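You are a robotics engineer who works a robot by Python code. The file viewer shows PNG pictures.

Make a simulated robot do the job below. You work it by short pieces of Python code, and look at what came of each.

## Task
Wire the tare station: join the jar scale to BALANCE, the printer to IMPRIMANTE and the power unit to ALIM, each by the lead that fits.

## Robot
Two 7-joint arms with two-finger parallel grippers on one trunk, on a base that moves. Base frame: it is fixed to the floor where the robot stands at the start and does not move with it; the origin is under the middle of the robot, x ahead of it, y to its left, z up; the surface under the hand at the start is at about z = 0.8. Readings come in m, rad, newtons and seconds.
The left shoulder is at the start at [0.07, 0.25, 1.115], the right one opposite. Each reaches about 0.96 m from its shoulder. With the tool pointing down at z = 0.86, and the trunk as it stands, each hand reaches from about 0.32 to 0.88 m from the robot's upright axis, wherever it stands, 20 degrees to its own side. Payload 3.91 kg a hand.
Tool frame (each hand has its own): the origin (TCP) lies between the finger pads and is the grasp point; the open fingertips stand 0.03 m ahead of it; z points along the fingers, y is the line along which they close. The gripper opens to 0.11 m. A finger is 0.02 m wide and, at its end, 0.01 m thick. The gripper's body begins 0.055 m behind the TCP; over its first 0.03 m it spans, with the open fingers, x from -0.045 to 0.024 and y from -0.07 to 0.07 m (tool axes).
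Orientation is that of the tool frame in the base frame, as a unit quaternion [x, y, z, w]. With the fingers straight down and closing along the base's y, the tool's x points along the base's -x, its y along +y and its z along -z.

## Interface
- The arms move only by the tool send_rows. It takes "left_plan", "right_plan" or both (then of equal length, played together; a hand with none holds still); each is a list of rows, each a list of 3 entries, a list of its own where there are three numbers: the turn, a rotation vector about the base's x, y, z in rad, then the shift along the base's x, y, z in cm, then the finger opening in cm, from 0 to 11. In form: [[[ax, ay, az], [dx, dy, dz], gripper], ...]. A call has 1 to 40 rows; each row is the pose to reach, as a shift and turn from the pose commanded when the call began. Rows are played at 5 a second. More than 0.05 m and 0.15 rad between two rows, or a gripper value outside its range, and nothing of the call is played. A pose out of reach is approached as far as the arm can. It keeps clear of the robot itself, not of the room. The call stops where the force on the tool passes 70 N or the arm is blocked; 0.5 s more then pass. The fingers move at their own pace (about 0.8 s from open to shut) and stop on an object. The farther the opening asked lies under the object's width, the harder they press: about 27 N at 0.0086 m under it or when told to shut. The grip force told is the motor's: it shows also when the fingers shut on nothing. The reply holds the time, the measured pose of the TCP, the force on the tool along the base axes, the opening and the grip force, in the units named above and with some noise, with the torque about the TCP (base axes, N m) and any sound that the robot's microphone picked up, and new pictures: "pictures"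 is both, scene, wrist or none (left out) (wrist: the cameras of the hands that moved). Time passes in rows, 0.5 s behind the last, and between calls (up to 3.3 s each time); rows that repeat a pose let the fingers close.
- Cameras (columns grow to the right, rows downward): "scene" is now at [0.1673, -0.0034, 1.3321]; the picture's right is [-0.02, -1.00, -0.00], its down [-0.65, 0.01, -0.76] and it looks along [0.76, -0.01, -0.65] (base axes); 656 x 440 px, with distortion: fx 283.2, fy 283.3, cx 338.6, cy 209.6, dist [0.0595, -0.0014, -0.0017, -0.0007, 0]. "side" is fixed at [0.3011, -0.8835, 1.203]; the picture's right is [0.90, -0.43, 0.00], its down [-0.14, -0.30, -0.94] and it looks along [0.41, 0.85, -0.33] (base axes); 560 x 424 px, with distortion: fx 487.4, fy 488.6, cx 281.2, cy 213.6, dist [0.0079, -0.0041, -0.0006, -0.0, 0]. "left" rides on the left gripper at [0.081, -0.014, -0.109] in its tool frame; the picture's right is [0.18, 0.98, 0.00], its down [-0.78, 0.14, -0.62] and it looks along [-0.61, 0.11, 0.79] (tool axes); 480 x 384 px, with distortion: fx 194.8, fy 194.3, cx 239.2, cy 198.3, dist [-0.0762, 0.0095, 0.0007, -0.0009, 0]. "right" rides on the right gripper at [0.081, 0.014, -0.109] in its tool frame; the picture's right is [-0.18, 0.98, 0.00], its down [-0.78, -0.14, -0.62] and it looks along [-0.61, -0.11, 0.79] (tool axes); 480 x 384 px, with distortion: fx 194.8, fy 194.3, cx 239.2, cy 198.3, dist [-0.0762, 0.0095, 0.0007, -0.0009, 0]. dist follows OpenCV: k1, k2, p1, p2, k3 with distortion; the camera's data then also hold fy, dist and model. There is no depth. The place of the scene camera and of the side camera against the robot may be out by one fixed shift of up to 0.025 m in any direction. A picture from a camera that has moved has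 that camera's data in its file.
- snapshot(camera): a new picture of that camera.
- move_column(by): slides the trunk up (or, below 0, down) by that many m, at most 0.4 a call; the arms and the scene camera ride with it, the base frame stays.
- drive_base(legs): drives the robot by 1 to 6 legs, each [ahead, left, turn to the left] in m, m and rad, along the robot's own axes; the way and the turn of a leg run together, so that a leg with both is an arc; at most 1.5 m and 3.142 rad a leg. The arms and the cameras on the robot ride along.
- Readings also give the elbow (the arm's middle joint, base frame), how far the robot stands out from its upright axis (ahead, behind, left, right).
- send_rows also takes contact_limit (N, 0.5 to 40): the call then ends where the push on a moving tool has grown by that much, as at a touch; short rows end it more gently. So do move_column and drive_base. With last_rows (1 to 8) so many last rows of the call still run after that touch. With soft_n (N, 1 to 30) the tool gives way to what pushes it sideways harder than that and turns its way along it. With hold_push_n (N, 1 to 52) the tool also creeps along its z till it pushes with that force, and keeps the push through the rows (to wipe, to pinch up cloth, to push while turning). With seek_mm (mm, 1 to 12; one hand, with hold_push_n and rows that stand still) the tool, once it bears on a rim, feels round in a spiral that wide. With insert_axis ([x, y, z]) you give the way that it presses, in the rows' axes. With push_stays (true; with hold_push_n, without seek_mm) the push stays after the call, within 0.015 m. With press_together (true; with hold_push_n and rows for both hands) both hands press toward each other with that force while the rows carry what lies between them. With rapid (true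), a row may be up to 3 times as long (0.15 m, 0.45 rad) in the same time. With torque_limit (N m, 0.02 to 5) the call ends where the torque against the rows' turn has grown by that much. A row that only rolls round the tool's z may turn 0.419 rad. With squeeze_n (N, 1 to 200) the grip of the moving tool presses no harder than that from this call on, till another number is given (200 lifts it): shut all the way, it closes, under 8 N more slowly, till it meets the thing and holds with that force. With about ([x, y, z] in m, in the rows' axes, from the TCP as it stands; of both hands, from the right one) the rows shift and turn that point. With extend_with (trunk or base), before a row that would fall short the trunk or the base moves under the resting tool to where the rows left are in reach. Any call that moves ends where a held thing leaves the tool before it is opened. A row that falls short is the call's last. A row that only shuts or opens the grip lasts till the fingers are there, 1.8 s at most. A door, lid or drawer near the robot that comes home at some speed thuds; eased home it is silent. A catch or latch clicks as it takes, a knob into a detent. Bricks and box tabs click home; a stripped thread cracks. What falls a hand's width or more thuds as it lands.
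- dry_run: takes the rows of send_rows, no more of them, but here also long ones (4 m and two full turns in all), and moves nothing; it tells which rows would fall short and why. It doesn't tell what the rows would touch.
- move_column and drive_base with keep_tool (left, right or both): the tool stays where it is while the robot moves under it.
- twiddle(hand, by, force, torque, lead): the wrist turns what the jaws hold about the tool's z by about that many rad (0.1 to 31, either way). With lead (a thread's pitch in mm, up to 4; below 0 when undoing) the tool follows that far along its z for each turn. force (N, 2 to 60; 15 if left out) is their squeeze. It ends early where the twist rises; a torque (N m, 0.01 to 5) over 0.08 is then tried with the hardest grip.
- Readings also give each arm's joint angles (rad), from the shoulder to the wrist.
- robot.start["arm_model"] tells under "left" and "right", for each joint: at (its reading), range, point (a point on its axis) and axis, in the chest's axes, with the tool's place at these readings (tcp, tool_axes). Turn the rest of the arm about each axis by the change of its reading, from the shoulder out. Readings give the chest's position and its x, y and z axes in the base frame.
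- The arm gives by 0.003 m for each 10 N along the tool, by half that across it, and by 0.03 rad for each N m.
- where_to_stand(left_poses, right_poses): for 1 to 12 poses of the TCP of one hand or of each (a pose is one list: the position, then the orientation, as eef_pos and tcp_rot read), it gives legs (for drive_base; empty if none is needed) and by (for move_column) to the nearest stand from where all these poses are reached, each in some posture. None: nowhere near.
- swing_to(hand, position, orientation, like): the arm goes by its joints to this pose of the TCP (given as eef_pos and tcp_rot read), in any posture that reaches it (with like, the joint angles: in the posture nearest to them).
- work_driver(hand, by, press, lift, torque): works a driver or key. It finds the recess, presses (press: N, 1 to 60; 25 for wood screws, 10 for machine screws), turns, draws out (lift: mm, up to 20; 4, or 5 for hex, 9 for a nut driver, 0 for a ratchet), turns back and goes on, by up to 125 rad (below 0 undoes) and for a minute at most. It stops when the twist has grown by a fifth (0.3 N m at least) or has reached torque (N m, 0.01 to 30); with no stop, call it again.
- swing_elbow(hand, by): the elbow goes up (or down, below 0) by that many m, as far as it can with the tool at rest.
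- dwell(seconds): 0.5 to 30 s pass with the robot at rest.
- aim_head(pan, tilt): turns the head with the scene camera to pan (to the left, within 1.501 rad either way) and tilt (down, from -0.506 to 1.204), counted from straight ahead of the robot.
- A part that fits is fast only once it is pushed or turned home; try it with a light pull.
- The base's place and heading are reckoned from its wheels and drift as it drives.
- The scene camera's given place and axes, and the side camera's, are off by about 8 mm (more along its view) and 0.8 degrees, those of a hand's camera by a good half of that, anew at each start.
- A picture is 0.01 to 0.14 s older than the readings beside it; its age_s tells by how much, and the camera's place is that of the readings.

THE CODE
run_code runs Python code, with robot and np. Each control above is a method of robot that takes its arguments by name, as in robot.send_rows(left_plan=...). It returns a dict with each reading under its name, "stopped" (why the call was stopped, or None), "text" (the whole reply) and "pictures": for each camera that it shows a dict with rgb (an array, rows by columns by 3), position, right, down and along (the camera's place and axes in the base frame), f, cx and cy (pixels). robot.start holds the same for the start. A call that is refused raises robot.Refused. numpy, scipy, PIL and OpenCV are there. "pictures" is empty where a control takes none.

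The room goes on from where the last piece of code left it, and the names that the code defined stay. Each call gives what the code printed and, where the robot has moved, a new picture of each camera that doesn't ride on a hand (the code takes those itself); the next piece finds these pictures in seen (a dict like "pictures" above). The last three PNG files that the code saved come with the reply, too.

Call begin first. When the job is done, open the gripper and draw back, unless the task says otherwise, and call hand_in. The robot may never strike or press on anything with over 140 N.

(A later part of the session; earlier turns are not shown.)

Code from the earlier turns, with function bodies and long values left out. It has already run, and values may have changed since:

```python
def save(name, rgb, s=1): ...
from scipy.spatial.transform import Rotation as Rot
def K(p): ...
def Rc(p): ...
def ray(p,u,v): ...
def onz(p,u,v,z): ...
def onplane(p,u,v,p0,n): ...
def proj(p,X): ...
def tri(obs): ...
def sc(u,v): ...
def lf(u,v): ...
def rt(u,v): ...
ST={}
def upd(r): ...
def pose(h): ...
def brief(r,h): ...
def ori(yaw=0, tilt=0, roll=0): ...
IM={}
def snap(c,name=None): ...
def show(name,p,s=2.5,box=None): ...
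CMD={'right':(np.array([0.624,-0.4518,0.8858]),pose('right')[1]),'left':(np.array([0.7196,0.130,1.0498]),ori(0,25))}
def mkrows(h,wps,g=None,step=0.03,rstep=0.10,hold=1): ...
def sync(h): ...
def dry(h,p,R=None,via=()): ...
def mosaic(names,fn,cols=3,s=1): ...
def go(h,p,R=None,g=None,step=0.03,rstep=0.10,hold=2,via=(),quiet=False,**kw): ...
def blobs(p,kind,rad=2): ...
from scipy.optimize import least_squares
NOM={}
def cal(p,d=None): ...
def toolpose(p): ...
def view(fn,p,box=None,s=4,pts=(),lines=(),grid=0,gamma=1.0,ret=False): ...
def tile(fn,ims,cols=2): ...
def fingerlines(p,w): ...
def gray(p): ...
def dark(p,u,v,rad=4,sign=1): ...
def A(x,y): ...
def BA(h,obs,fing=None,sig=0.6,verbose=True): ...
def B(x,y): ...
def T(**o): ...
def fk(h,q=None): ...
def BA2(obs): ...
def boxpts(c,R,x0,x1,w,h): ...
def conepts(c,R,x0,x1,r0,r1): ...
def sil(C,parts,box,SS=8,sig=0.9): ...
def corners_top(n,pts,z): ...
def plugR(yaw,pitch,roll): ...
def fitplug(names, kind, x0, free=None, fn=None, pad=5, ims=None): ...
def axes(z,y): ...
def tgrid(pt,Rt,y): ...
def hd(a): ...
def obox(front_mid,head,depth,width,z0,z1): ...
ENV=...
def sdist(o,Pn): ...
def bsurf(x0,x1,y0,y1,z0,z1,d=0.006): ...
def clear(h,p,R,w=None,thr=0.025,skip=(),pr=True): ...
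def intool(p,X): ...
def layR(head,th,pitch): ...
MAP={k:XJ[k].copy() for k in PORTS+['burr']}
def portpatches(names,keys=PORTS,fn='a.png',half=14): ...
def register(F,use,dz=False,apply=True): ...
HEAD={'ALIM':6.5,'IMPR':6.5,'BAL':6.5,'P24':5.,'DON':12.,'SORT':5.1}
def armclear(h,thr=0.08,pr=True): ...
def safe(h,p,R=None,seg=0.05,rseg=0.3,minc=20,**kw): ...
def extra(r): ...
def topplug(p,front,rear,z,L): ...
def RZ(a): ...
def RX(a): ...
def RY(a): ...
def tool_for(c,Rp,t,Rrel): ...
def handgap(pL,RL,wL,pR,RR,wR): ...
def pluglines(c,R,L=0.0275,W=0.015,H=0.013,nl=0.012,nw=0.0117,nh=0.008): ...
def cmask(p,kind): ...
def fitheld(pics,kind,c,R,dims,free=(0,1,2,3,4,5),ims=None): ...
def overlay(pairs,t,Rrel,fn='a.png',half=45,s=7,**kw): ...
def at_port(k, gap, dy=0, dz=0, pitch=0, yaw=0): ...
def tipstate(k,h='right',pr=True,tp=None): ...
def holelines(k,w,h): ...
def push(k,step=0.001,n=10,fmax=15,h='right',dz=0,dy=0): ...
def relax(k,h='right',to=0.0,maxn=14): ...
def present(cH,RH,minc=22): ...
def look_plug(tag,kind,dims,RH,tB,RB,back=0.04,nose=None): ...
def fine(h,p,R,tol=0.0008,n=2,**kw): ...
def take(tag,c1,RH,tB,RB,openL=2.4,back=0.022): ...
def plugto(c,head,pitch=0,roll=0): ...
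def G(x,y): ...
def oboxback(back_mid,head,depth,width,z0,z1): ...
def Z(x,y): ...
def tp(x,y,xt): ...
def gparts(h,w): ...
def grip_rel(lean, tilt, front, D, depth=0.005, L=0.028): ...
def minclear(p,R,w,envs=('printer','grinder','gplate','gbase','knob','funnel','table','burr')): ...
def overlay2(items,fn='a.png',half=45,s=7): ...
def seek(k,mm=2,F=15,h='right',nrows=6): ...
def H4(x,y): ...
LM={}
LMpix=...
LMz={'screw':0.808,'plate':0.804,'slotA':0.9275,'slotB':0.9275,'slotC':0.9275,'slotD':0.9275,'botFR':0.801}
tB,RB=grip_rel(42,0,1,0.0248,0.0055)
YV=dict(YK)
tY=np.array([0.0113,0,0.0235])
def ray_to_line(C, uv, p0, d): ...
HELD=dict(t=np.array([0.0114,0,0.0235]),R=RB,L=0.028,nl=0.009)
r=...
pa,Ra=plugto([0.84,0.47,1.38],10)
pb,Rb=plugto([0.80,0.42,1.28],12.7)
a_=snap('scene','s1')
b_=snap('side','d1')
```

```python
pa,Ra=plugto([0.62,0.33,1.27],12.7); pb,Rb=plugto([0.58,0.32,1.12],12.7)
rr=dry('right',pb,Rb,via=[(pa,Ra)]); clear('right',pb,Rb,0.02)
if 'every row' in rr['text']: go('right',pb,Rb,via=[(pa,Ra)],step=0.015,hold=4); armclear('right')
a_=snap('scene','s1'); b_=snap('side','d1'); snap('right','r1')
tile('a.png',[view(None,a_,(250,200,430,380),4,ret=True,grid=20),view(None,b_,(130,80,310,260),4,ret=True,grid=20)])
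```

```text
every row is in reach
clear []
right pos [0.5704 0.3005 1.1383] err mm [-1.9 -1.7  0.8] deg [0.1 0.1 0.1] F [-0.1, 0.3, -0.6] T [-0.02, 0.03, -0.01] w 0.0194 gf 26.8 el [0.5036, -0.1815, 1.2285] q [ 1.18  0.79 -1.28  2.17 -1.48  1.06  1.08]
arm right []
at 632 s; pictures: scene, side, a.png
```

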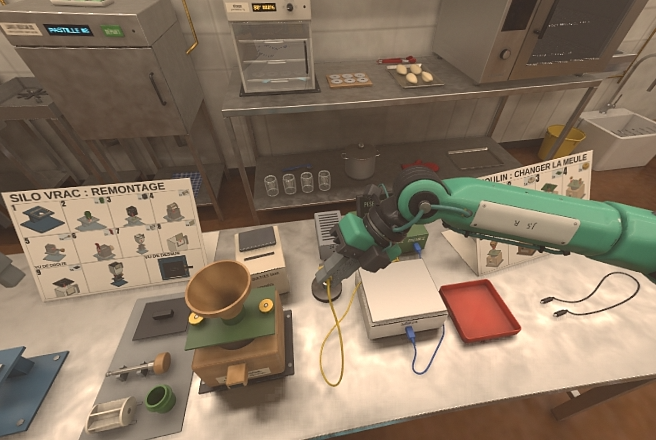

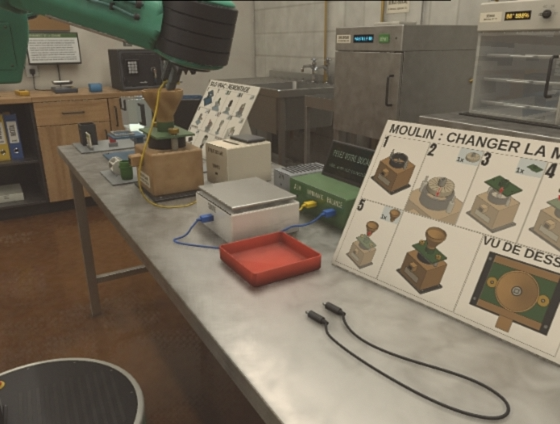

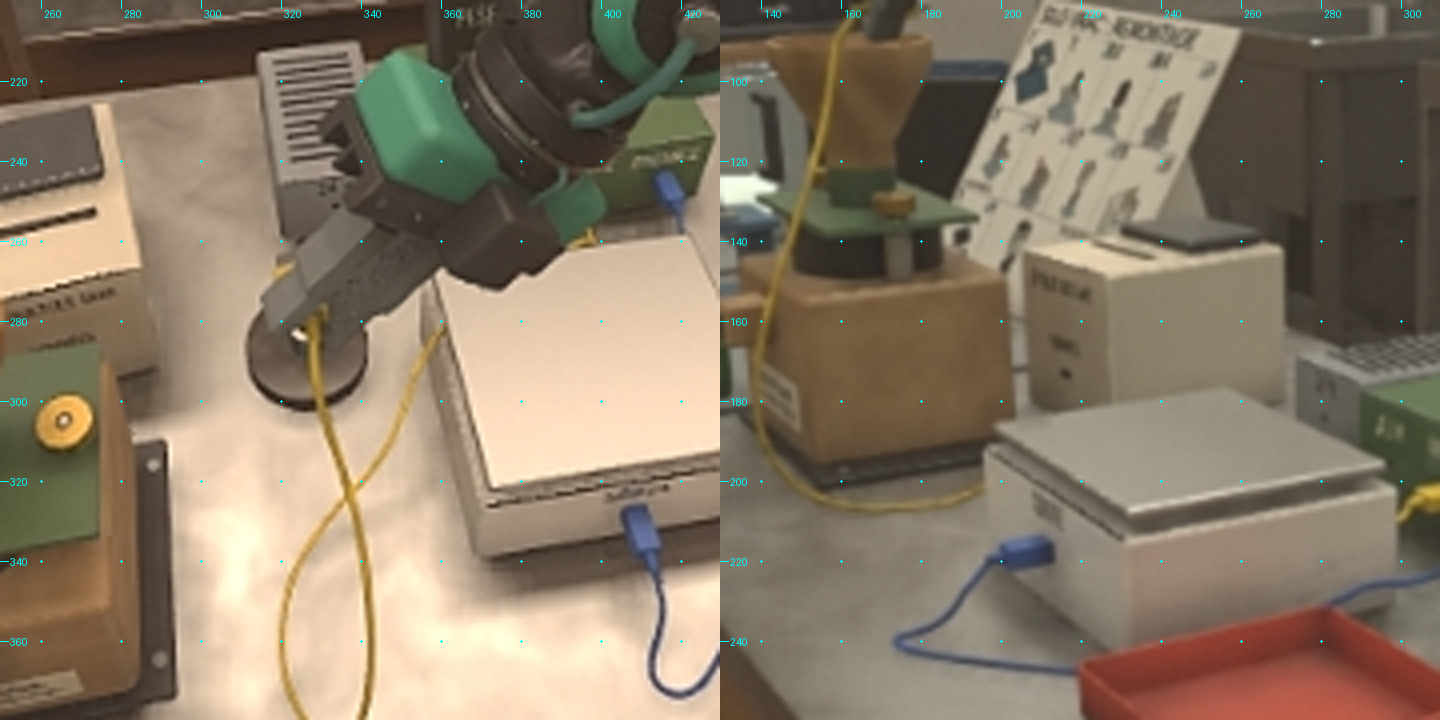

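```python
pD,RD_=at_port('DON',0.002); zD=RD_.apply([0,0,1.])
pt0,Rt0=toolpose(IM['Rh0']); print('ref',pt0,np.degrees((Rt0*RD_.inv()).as_rotvec()),pD-0.10*zD)
for b in (0.16,0.13,0.10): clear('right',pD-b*zD,RD_,0.02)
rr=dry('right',pD,RD_,via=[(pD-0.18*zD+[-0.04,0,0],RD_),(pD-0.10*zD,RD_)])
go('right',pD-0.13*zD,RD_,via=[(pD-0.18*zD+[-0.04,0,0],RD_)],step=0.015,hold=4); armclear('right')
snap('right','Dn0')
print(MAP['DON'],HEAD['DON'])
def LMw(k): return MAP['DON']+RZ(HEAD['DON']).apply(LM[k])
view('a.png',IM['Dn0'],(80,0,400,240),4,pts=[LMw(k) for k in LM],gamma=0.8)
view('b.png',IM['Rh0'],(80,0,400,240),4,pts=[LMw(k) for k in LM],gamma=0.8)
```

```text
ref [0.7213 0.388  0.9324] [0.0502 0.2298 0.0787] [0.7182 0.3874 0.932 ]
clear []
clear []
clear [(21, 'fing', 'grinder')]
every row is in reach
right pos [0.7205 0.3682 0.9547] err mm [-2.1  0.4  0.4] deg [-0.1 -0.3  0.1] F [-0.5, 0.7, 0.6] T [0.0, 0.0, 0.0] w 0.0194 gf 26.9 el [0.5379, -0.0665, 1.1476] q [ 1.02  0.45 -1.37  1.46 -1.47  0.98  0.59]
arm right []
[0.7355 0.476  0.8402] 12.7
at 636 s; pictures: scene, side, a.png, b.png
```

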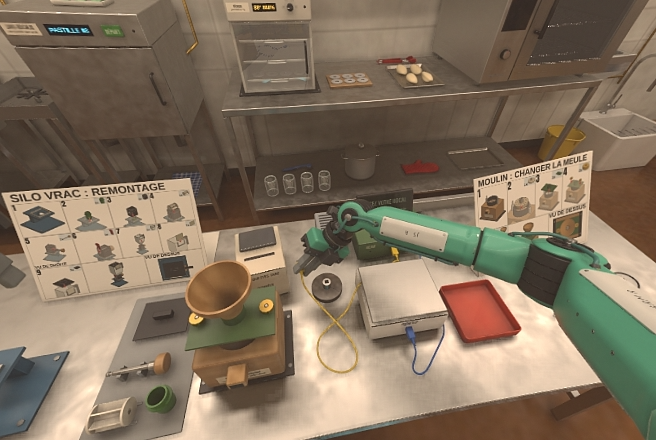

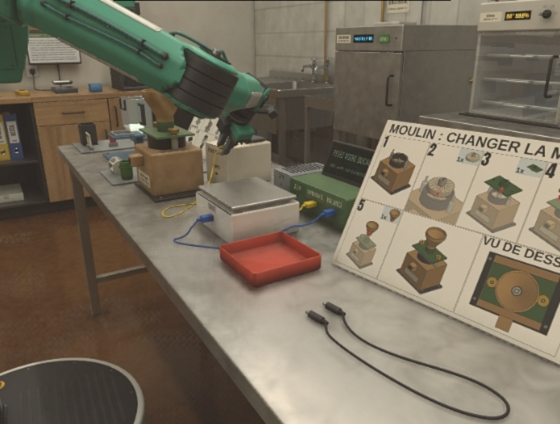

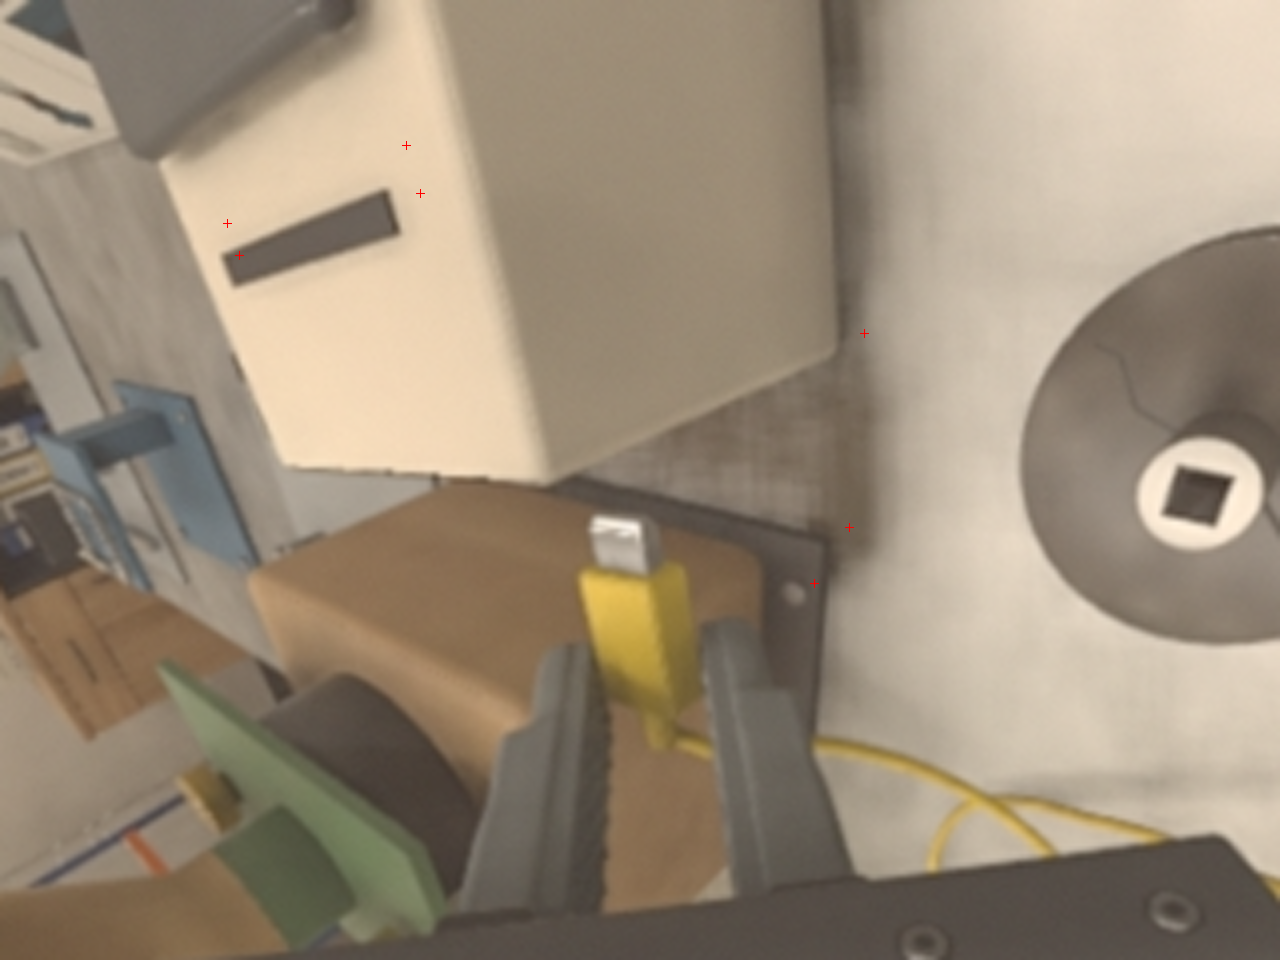

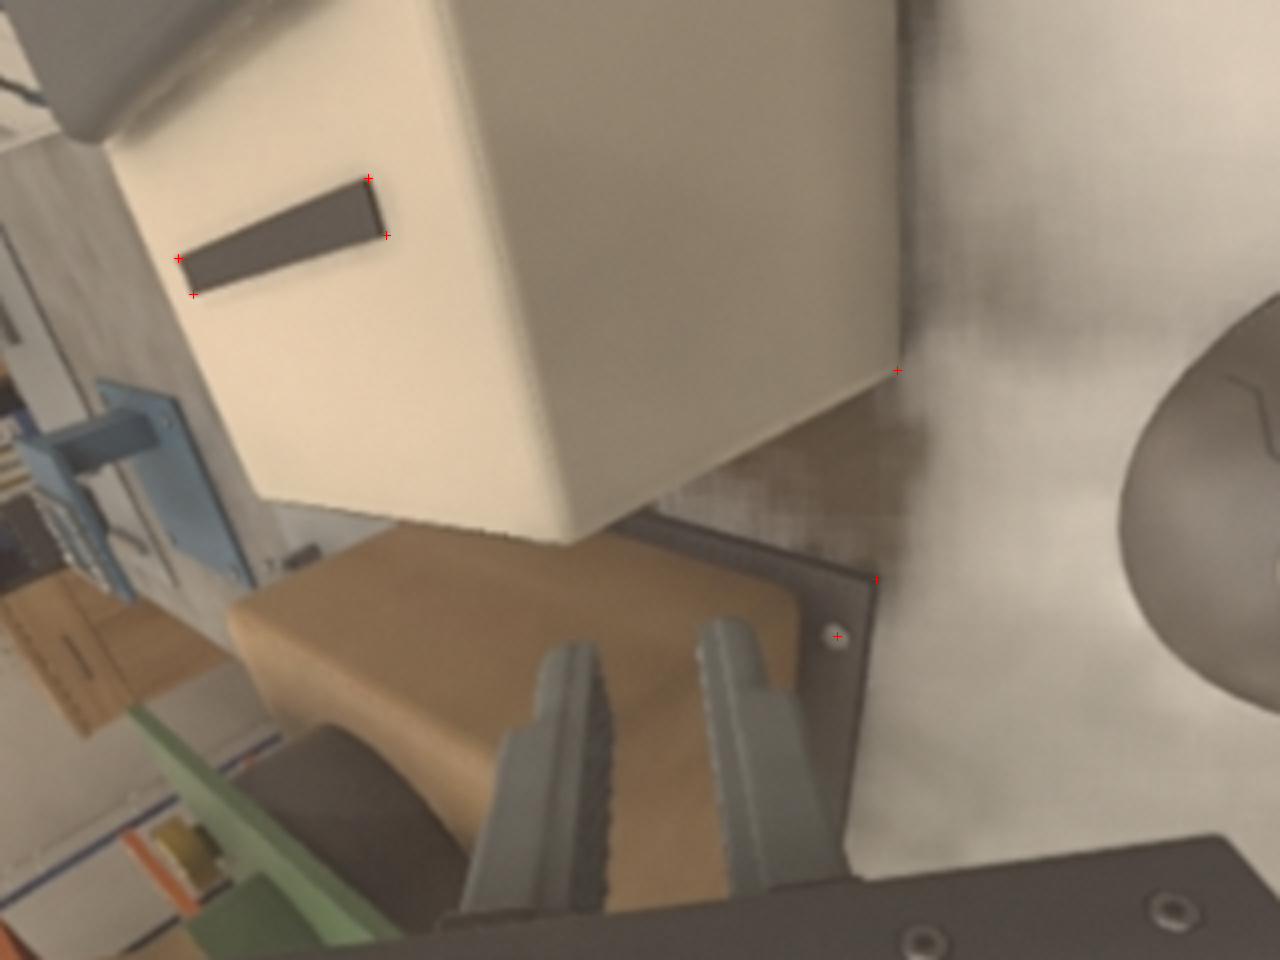

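```python
def shiftmap(dx,dy,dz=0,dth=0,c0=None):
    c0=MAP['DON'].copy() if c0 is None else c0
    def tf(X): return Rot.from_euler('z',dth).apply(X-c0)+c0+[dx,dy,dz]
    for k in MAP: MAP[k]=tf(MAP[k])
    for k,o in ENV.items():
        c=tf(o[1]); c[2]=o[1][2]
        ENV[k]=('box',c,Rot.from_euler('z',dth)*o[2],o[3]) if o[0]=='box' else ('cone',c)+o[2:]
    for k in HEAD: HEAD[k]+=np.degrees(dth)
def regLM(obs,apply=True,sdz=1e-5,sth=0.01):
    c0=MAP['DON'].copy()
    def tf(x,X): return Rot.from_euler('z',x[2]).apply(X-c0)+c0+[x[0],x[1],x[3]]
    def f(x): return np.r_[np.concatenate([proj(cal(IM[n]) if isinstance(n,str) else n,tf(x,LMw(k)))-np.array(uv) for n,d in obs for k,uv in d.items()])/0.4,x[2]/sth,x[3]/sdz]
    s=least_squares(f,np.zeros(4),x_scale=0.001); print('shift mm',s.x[[0,1,3]]*1000,'deg',np.degrees(s.x[2]),'res',(s.fun[:-2]*0.4).round(1))
    if apply: shiftmap(s.x[0],s.x[1],s.x[3],s.x[2],c0)
    return s.x
z4=lambda X,Y:((X+.5)/4+80-.5,(Y+.5)/4-.5)
d={'slotA':z4(388,189),'slotB':z4(400,234),'slotC':z4(234,287),'slotD':z4(222,256),'botFR':z4(839,350),'plate':z4(826,541),'screw':z4(794,593)}
regLM([('Dn0',d)]); print(MAP['DON'],HEAD['DON'])
pD,RD_=at_port('DON',0.002); zD=RD_.apply([0,0,1.])
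pref=pD-0.10*zD+RZ(HEAD['DON']).apply([0.003,0,0])
fine('right',pref,RD_,step=0.01)
for i in range(4): snap('right','Dn1_%d'%i); print(toolpose(IM['Dn1_%d'%i])[0],IM['Dn1_%d'%i]['tcp'][0])
view('a.png',IM['Dn1_3'],(80,0,400,240),4,pts=[LMw(k) for k in LM],gamma=0.8)
```

```text
shift mm [-7.3845  7.746   0.0002] deg 0.4770724039970817 res [-0.2  0.1  0.2 -0.   0.1 -0.3  0.2 -0.1 -0.4  0.6  0.3 -0.5  0.2 -0. ]
[0.7281 0.4838 0.8402] 13.17707240399708
right fine err [-0.3 -0.1  0.6] [ 0.2 -0.2 -0.4] F [0.6, -3.2, 0.6]
[0.7132 0.3933 0.9335] [0.7142 0.3956 0.9326]
[0.7132 0.3933 0.9335] [0.7142 0.3956 0.9326]
[0.7132 0.3933 0.9335] [0.7142 0.3956 0.9326]
[0.7132 0.3933 0.9335] [0.7142 0.3956 0.9326]
at 640 s; pictures: scene, side, a.png
```

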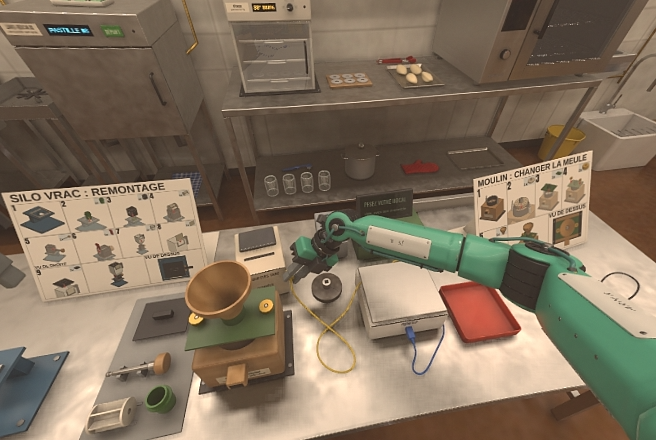

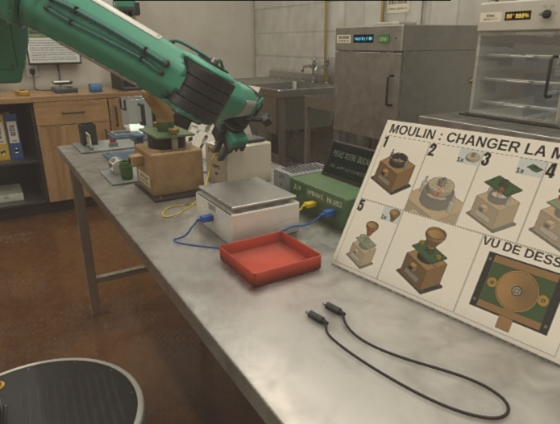

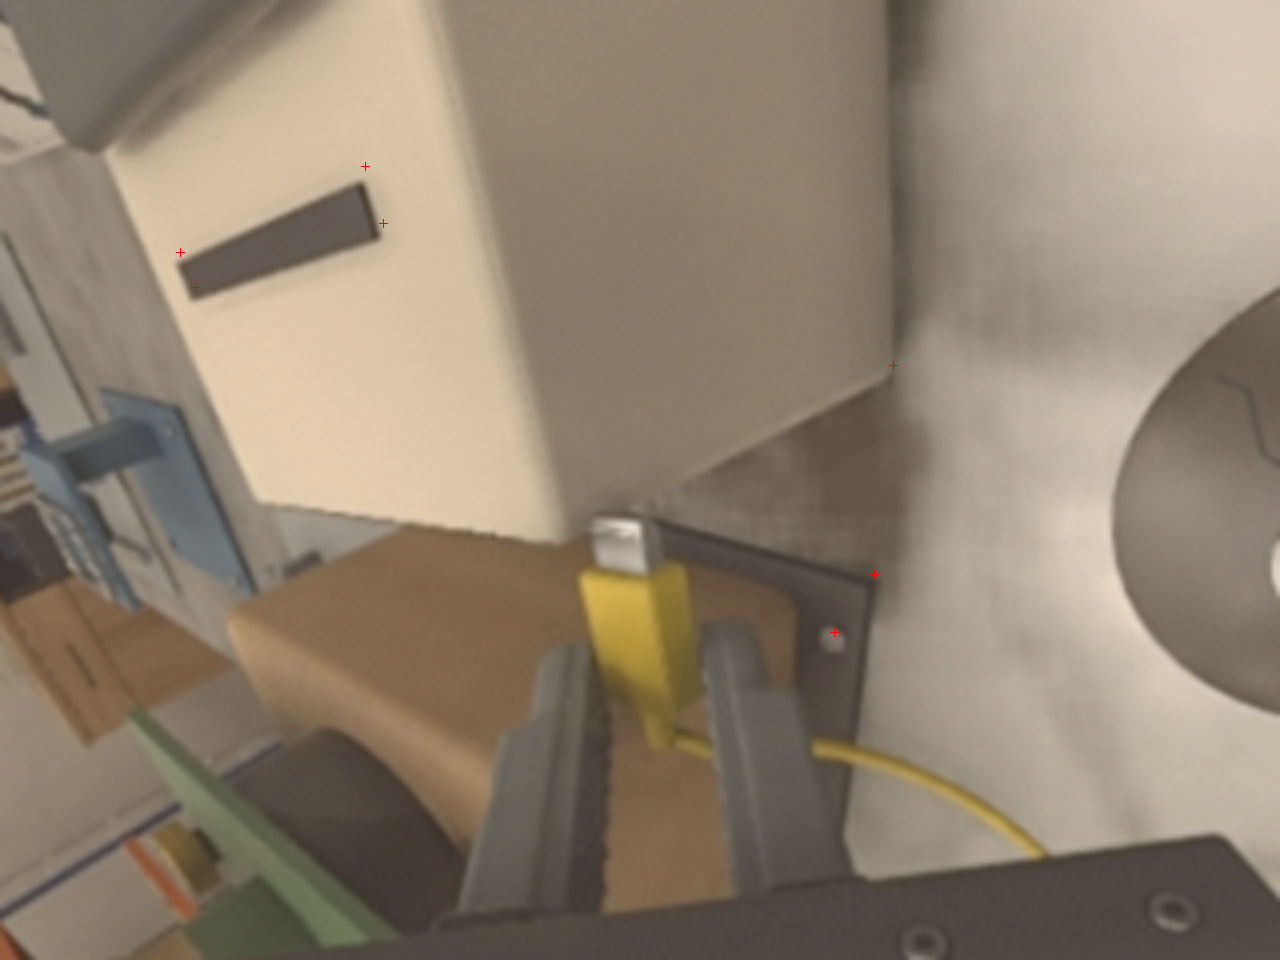

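```python
print(ST['right_wrist_force'],ST['right_wrist_torque']); tipstate('DON')
sync('right')
go('right',CMD['right'][0]-0.008*zD+RZ(HEAD['DON']).apply([-0.004,0,0]),RD_,step=0.005,hold=5); tipstate('DON')
snap('right','Dn2'); print(toolpose(IM['Dn2'])[0],IM['Dn2']['tcp'][0])
view('a.png',IM['Dn2'],(80,0,400,240),4,pts=[LMw(k) for k in LM],gamma=0.8)
overlay2([('Y2c','Y2c',tY,RB,0.0194,YV),('Dn0','Dn0',tY,RB,0.0194,YV),('Dn2','Dn2',tY,RB,0.0194,YV)],fn='b.png',half=35,s=7)
```

```text
[0.6, -3.2, 0.6] [-0.04, -0.09, -0.11]
tip rel port mm [  0.9 -67.1  75.1] rpy [ 0.1 -0.3 -0.4] F port axes [-0.1 -3.3  0.6]
right pos [0.7118 0.3891 0.9376] err mm [ 0.3 -0.4 -0.9] deg [ 0.1 -0.   0.3] F [0.1, 0.3, -0.3] T [-0.02, 0.03, 0.0] w 0.0194 gf 26.7 el [0.5402, -0.0443, 1.1356] q [ 1.    0.4  -1.38  1.42 -1.49  0.96  0.58]
tip rel port mm [ -3.2 -72.5  80. ] rpy [ 0.1 -0.   0.3] F port axes [ 0.2  0.3 -0.3]
[0.7115 0.389  0.9376] [0.7118 0.3891 0.9376]
at 641 s; pictures: scene, side, a.png, b.png
```

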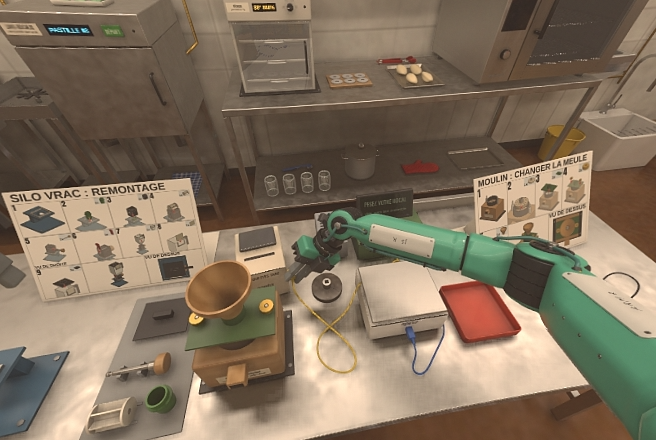

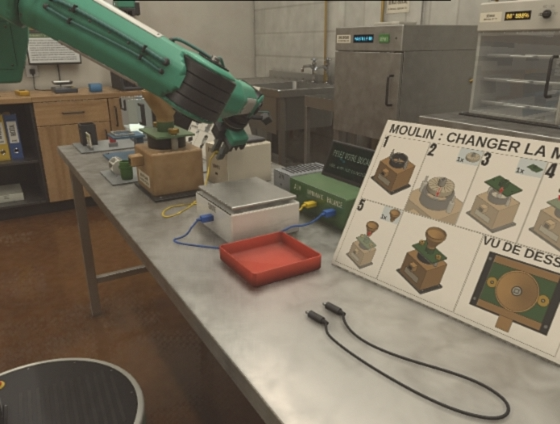

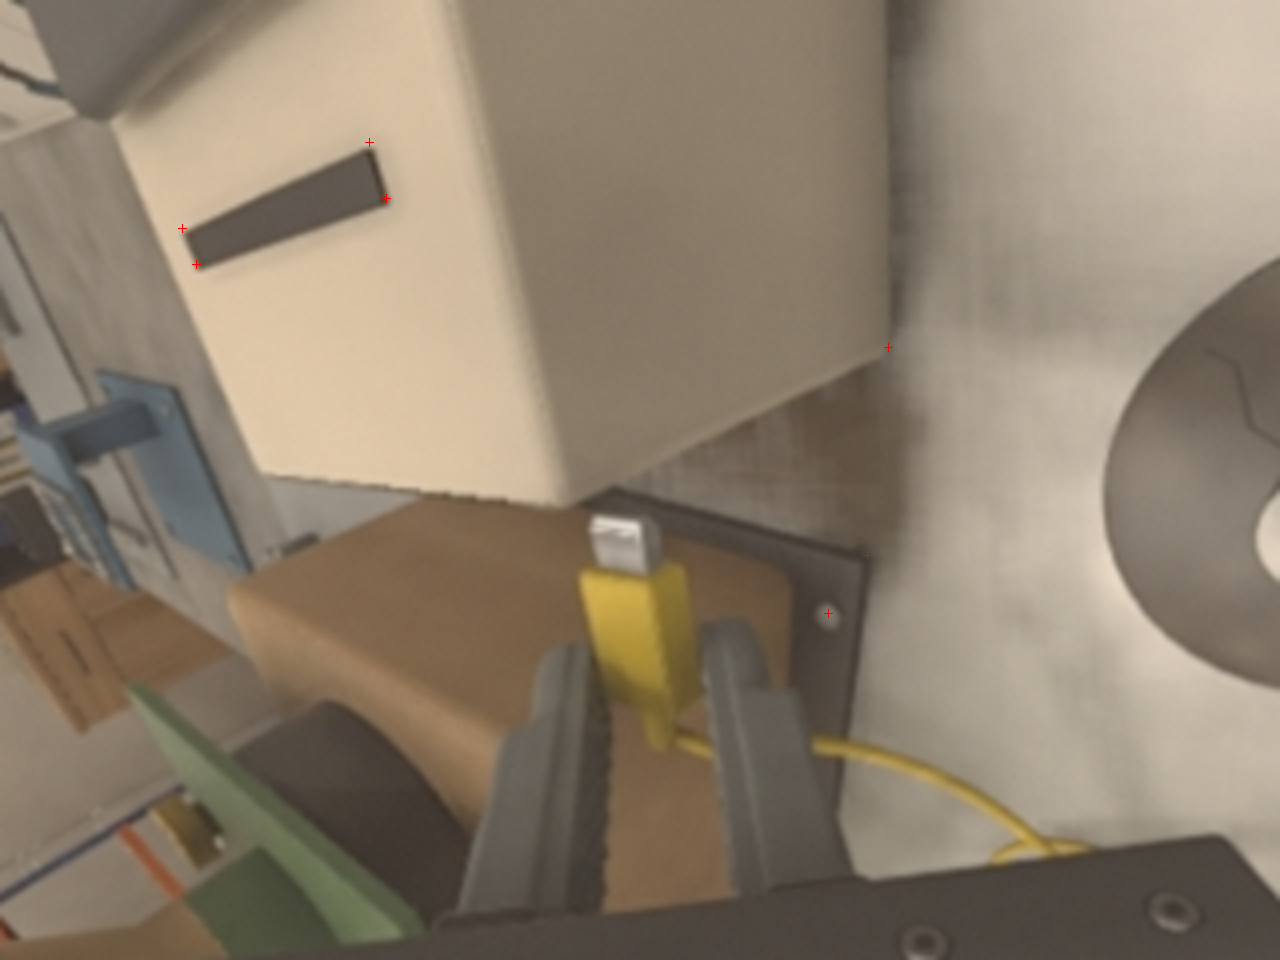

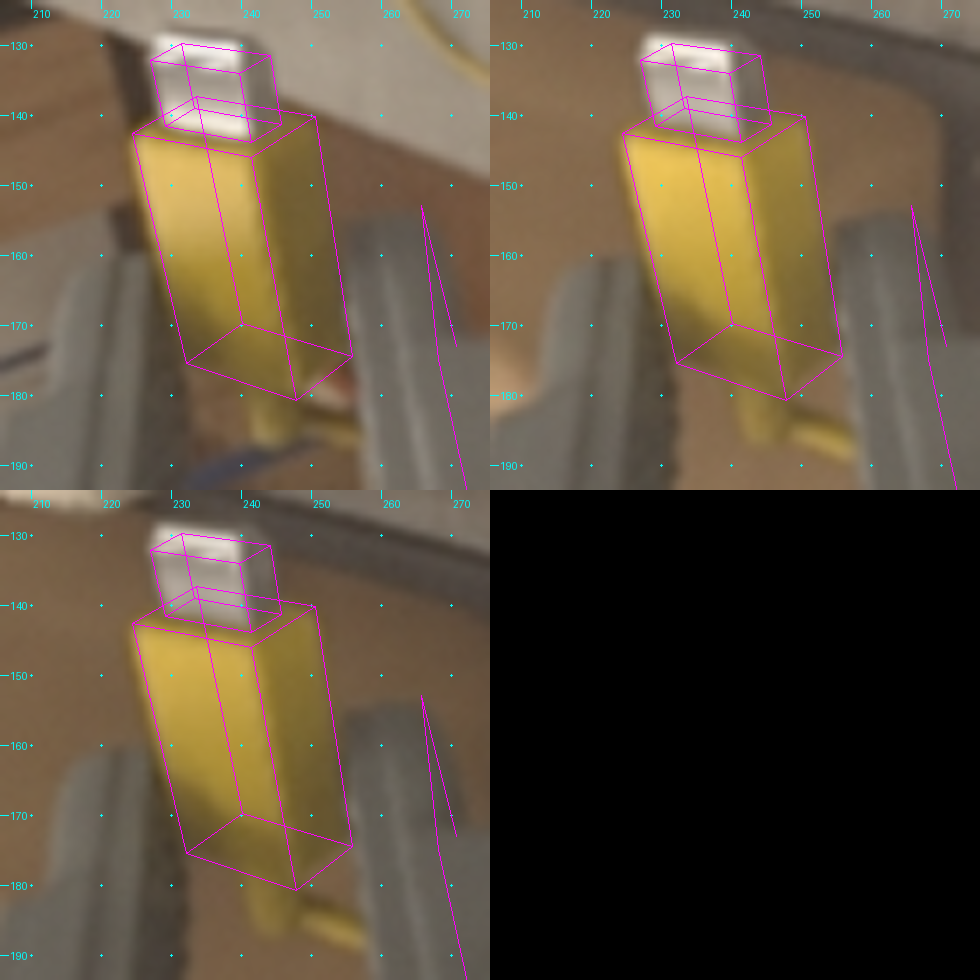

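```python
def fix(p):
    h=p['cam']; pt,Rt=p['tcp']; q=dict(p)
    t={'left':np.array([0.081,-0.014,-0.109]),'right':np.array([0.081,0.014,-0.109])}[h]
    q['position']=pt+Rt.apply(t); M=(Rt*NOM[h][1]).as_matrix(); q['right'],q['down'],q['along']=M[:,0],M[:,1],M[:,2]; return q
dd=[]
for n,p in IM.items():
    if isinstance(p,dict) and p.get('cam')=='right' and 'tcp' in p:
        pt,Rt=toolpose(p); dd.append(np.r_[p['tcp'][1].inv().apply(pt-p['tcp'][0])*1000,np.degrees((p['tcp'][1].inv()*Rt).as_rotvec())])
dd=np.array(dd); print(len(dd),dd.mean(0),dd.std(0))
print('Rh0',toolpose(IM['Rh0'])[0]-IM['Rh0']['tcp'][0])
old=np.array([0.7355,0.476,0.8402])
LM_old=dict(LM)
for k in LM:
    X=onz(cal(fix(IM['Rh0'])),*LMpix[k],LMz[k]); LM[k]=RZ(12.7).inv().apply(X-old); print(k,((LM[k]-LM_old[k])*1000).round(1))
d1={'slotA':z4(364,182),'slotB':z4(381,239),'slotC':z4(192,301),'slotD':z4(177,265),'botFR':z4(892,374),'plate':z4(874,581),'screw':z4(832.5,639)}
d2={'slotA':z4(372,148),'slotB':z4(389,202),'slotC':z4(199,269),'slotD':z4(184,234),'botFR':z4(889,352),'plate':z4(868,560),'screw':z4(828.5,617)}
obs=[(cal(fix(IM[n])),dd_) for n,dd_ in(('Dn0',d),('Dn1_3',d1),('Dn2',d2))]
for o in obs: regLM([o],apply=False)
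regLM(obs,apply=False,sdz=0.002)
regLM(obs); print(MAP['DON'],HEAD['DON'])
```

```text
81 [-0.8678  0.2708 -1.1764  0.0317 -0.0099 -0.0093] [0.8283 0.9638 0.8669 0.0807 0.0697 0.0748]
Rh0 [-0.0007 -0.0025 -0.0001]
screw [1.2 2.  0. ]
plate [1.2 2.  0. ]
slotA [1.2 2.4 0. ]
slotB [1.2 2.4 0. ]
slotC [1.1 2.1 0. ]
slotD [1.1 2.1 0. ]
botFR [1.2 2.1 0. ]
shift mm [-0.2226 -0.6527 -0.0005] deg -0.12084140849108645 res [-0.5 -0.  -0.  -0.1 -0.3 -0.3 -0.2 -0.1 -0.1  0.8  0.5 -0.1  0.4  0.4]
shift mm [-1.4705 -0.4588  0.0006] deg 0.1376320553842804 res [-0.2  0.1 -0.1 -0.2  0.7 -0.3  0.8 -0.1 -0.3 -0.  -0.4  0.1  0.2  0. ]
shift mm [-0.9141 -2.5275  0.0002] deg -0.08161175525157606 res [-0.1  0.  -0.1  0.4  0.1 -0.1  0.3 -0.2 -0.1 -0.2  0.1 -0.2  0.2 -0.1]
shift mm [-0.9262 -1.3097  0.0568] deg -0.02637948018279972 res [ 0.1  1.1  0.5  1.   0.2  0.7  0.3  0.8  0.2  1.5  0.9  0.5  0.7  1.   0.5 -0.7  0.7 -0.9  0.8 -1.   0.9 -0.9  0.6 -0.2  0.1  0.1  0.7 -0.  -1.4
 -0.1 -1.4  0.2 -0.6 -0.2 -0.4 -0.3 -1.1 -0.5 -0.8 -0.6 -0.5 -0.5]
shift mm [-0.9417 -1.2483  0.0002] deg -0.01838605940810895 res [ 0.1  1.1  0.5  1.   0.2  0.7  0.3  0.8  0.2  1.5  0.9  0.5  0.7  0.9  0.5 -0.7  0.7 -0.9  0.8 -1.   0.9 -0.9  0.5 -0.2  0.1  0.1  0.7 -0.1 -1.4
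 -0.1 -1.4  0.2 -0.5 -0.2 -0.4 -0.3 -1.2 -0.5 -0.8 -0.6 -0.6 -0.5]
[0.7272 0.4825 0.8402] 13.158686344588972
at 641 s; pictures: none, as the robot has not moved
```

```python
def dpose(gap,dl=0,dz=0,tilt=0,back=0):
    p,R=at_port('DON',gap,dl,dz); tip=p+R.apply(HELD['t'])+(R*HELD['R']).apply([HELD['L']/2+HELD['nl'],0,0])
    z=R.apply([0,0,1.]); Q=Rot.from_rotvec(R.apply([0,1.,0])*np.radians(-tilt))
    return tip+Q.apply(p-tip)-back*z,Q*R
p_,R_=dpose(0.0025,tilt=3); p0_,R0_=dpose(0.0025)
print('rail shift',hd(HEAD['DON'])@((p_+R_.apply([0,0,-0.06]))-(p0_+R0_.apply([0,0,-0.06])))*1000)
for b in (0.1,0.06,0.03,0.015,0): print(b,end=' '); clear('right',*dpose(0.0025,tilt=3,back=b),0.0194,thr=0.012)
fine('right',*dpose(0.003,tilt=3,back=0.105),step=0.005); tipstate('DON')
r=go('right',*dpose(0.003,tilt=3,back=0.05),step=0.005,hold=2,contact_limit=2.5); tipstate('DON'); armclear('right')
snap('right','Dn3'); view('a.png',IM['Dn3'],(80,0,400,240),4,pts=[LMw(k) for k in LM],gamma=0.8)
```

```text
rail shift 4.417196350728421
0.1 clear []
0.06 clear []
0.03 clear [(9, 'rail', 'printer'), (11, 'fing', 'grinder')]
0.015 clear [(7, 'rail', 'grinder'), (8, 'rail', 'printer'), (10, 'fing', 'grinder'), (10, 'hous', 'printer')]
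0 clear [(4, 'rail', 'grinder'), (8, 'hous', 'printer'), (8, 'rail', 'printer'), (9, 'fing', 'grinder'), (9, 'motor', 'grinder'), (11, 'hous', 'grinder')]
right fine err [-0.7  1.2 -0.7] [0.2 0.1 0.3] F [-0.3, 0.2, 0.0]
tip rel port mm [ -3.5 -68.7  77.4] rpy [0.3 2.3 2.3] F port axes [-0.2  0.3  0. ]
right pos [0.7028 0.424  0.8964] err mm [-0.7 -1.3  0.3] deg [0.2 0.1 0.3] F [1.2, -0.2, -0.6] T [0.01, 0.01, 0.02] w 0.0192 gf 26.0 el [0.5422, -0.0028, 1.1153] q [ 0.96  0.29 -1.4   1.28 -1.47  0.96  0.52]
tip rel port mm [ -4.1 -34.3  37.5] rpy [0.3 2.3 2.3] F port axes [ 1.1 -0.5 -0.6]
arm right []
at 646 s; pictures: scene, side, a.png
```

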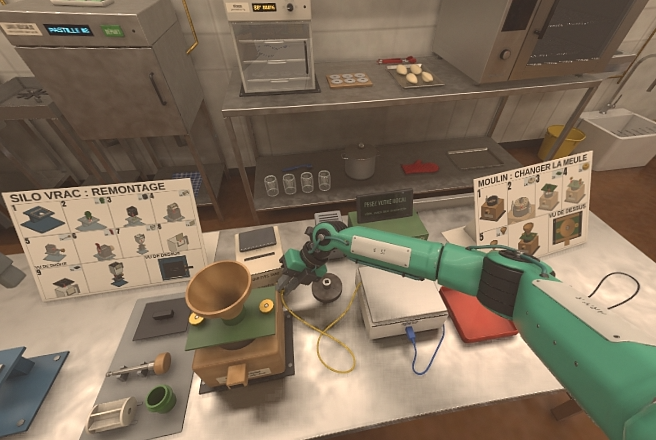

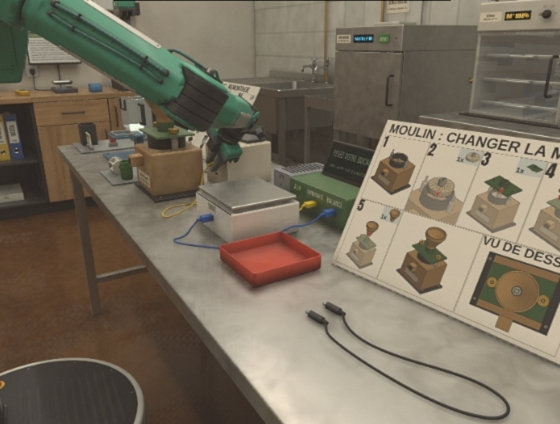

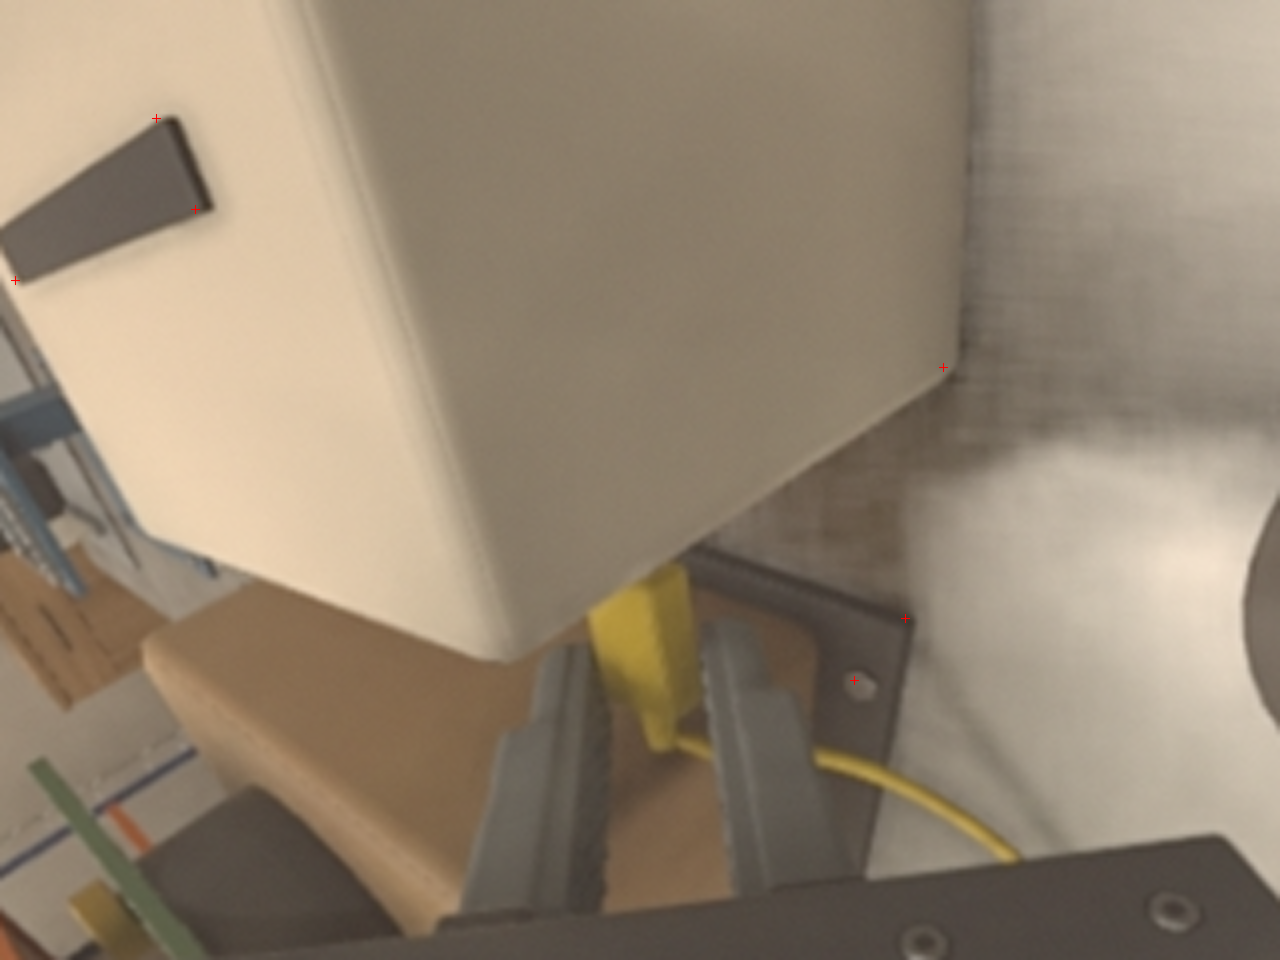

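```python
d3={'slotA':z4(176,117),'slotB':z4(214,209),'slotC':z4(19,284),'botFR':z4(958,365),'plate':z4(913,621),'screw':z4(861,686)}
regLM([(cal(fix(IM['Dn3'])),d3)],apply=False); regLM([('Dn3',d3)],apply=False)
overlay2([('Dn2','Dn2',tY,RB,0.0194,YV),('Dn3','Dn3',tY,RB,0.0194,YV)],fn='b.png',half=35,s=9)
r=go('right',*dpose(0.002,tilt=3,back=0.015),step=0.005,hold=2,contact_limit=2.5); tipstate('DON')
if not r['stopped']:
    r=go('right',*dpose(0.002,tilt=3,back=0.0),step=0.003,hold=2,contact_limit=2.5); tipstate('DON')
armclear('right'); snap('right','Dn4'); view('a.png',IM['Dn4'],(80,0,400,240),4,pts=[LMw(k) for k in LM],gamma=0.8)
```

```text
shift mm [ 0.5306 -1.3309 -0.0024] deg -0.30982429248949267 res [-0.9 -0.1 -0.6  0.3  0.  -0.9  0.   1.9  0.7  0.6  0.7 -0.2]
shift mm [ 0.3849 -3.1001 -0.0017] deg -0.2617119009111046 res [-0.8 -0.  -0.6  0.3  0.4 -1.  -0.   1.7  0.7  0.4  0.7 -0.4]
right pos [0.6977 0.4464 0.8699] err mm [-1.4 -1.9 -0.2] deg [0.2 0.1 0.3] F [-0.1, -0.2, 0.6] T [0.0, -0.01, 0.03] w 0.0192 gf 26.7 el [0.5365, 0.0223, 1.1016] q [ 0.93  0.23 -1.41  1.2  -1.48  0.93  0.48]
tip rel port mm [ -3.9 -11.3  11. ] rpy [0.3 2.3 2.3] F port axes [-0.1 -0.2  0.6]
right pos [0.6963 0.4548 0.8586] err mm [-0.6 -3.3 -0.4] deg [0.2 0.1 0.3] F [0.9, 0.3, 0.7] T [-0.04, -0.02, 0.01] w 0.0192 gf 27.2 el [0.5387, 0.0334, 1.0979] q [ 0.92  0.2  -1.42  1.17 -1.48  0.92  0.47]
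tip rel port mm [-3.4 -2.8 -0.3] rpy [0.3 2.3 2.3] F port axes [0.9 0.1 0.7]
arm right [(71, 'fore2', 'printer')]
at 650 s; pictures: scene, side, b.png, a.png
```

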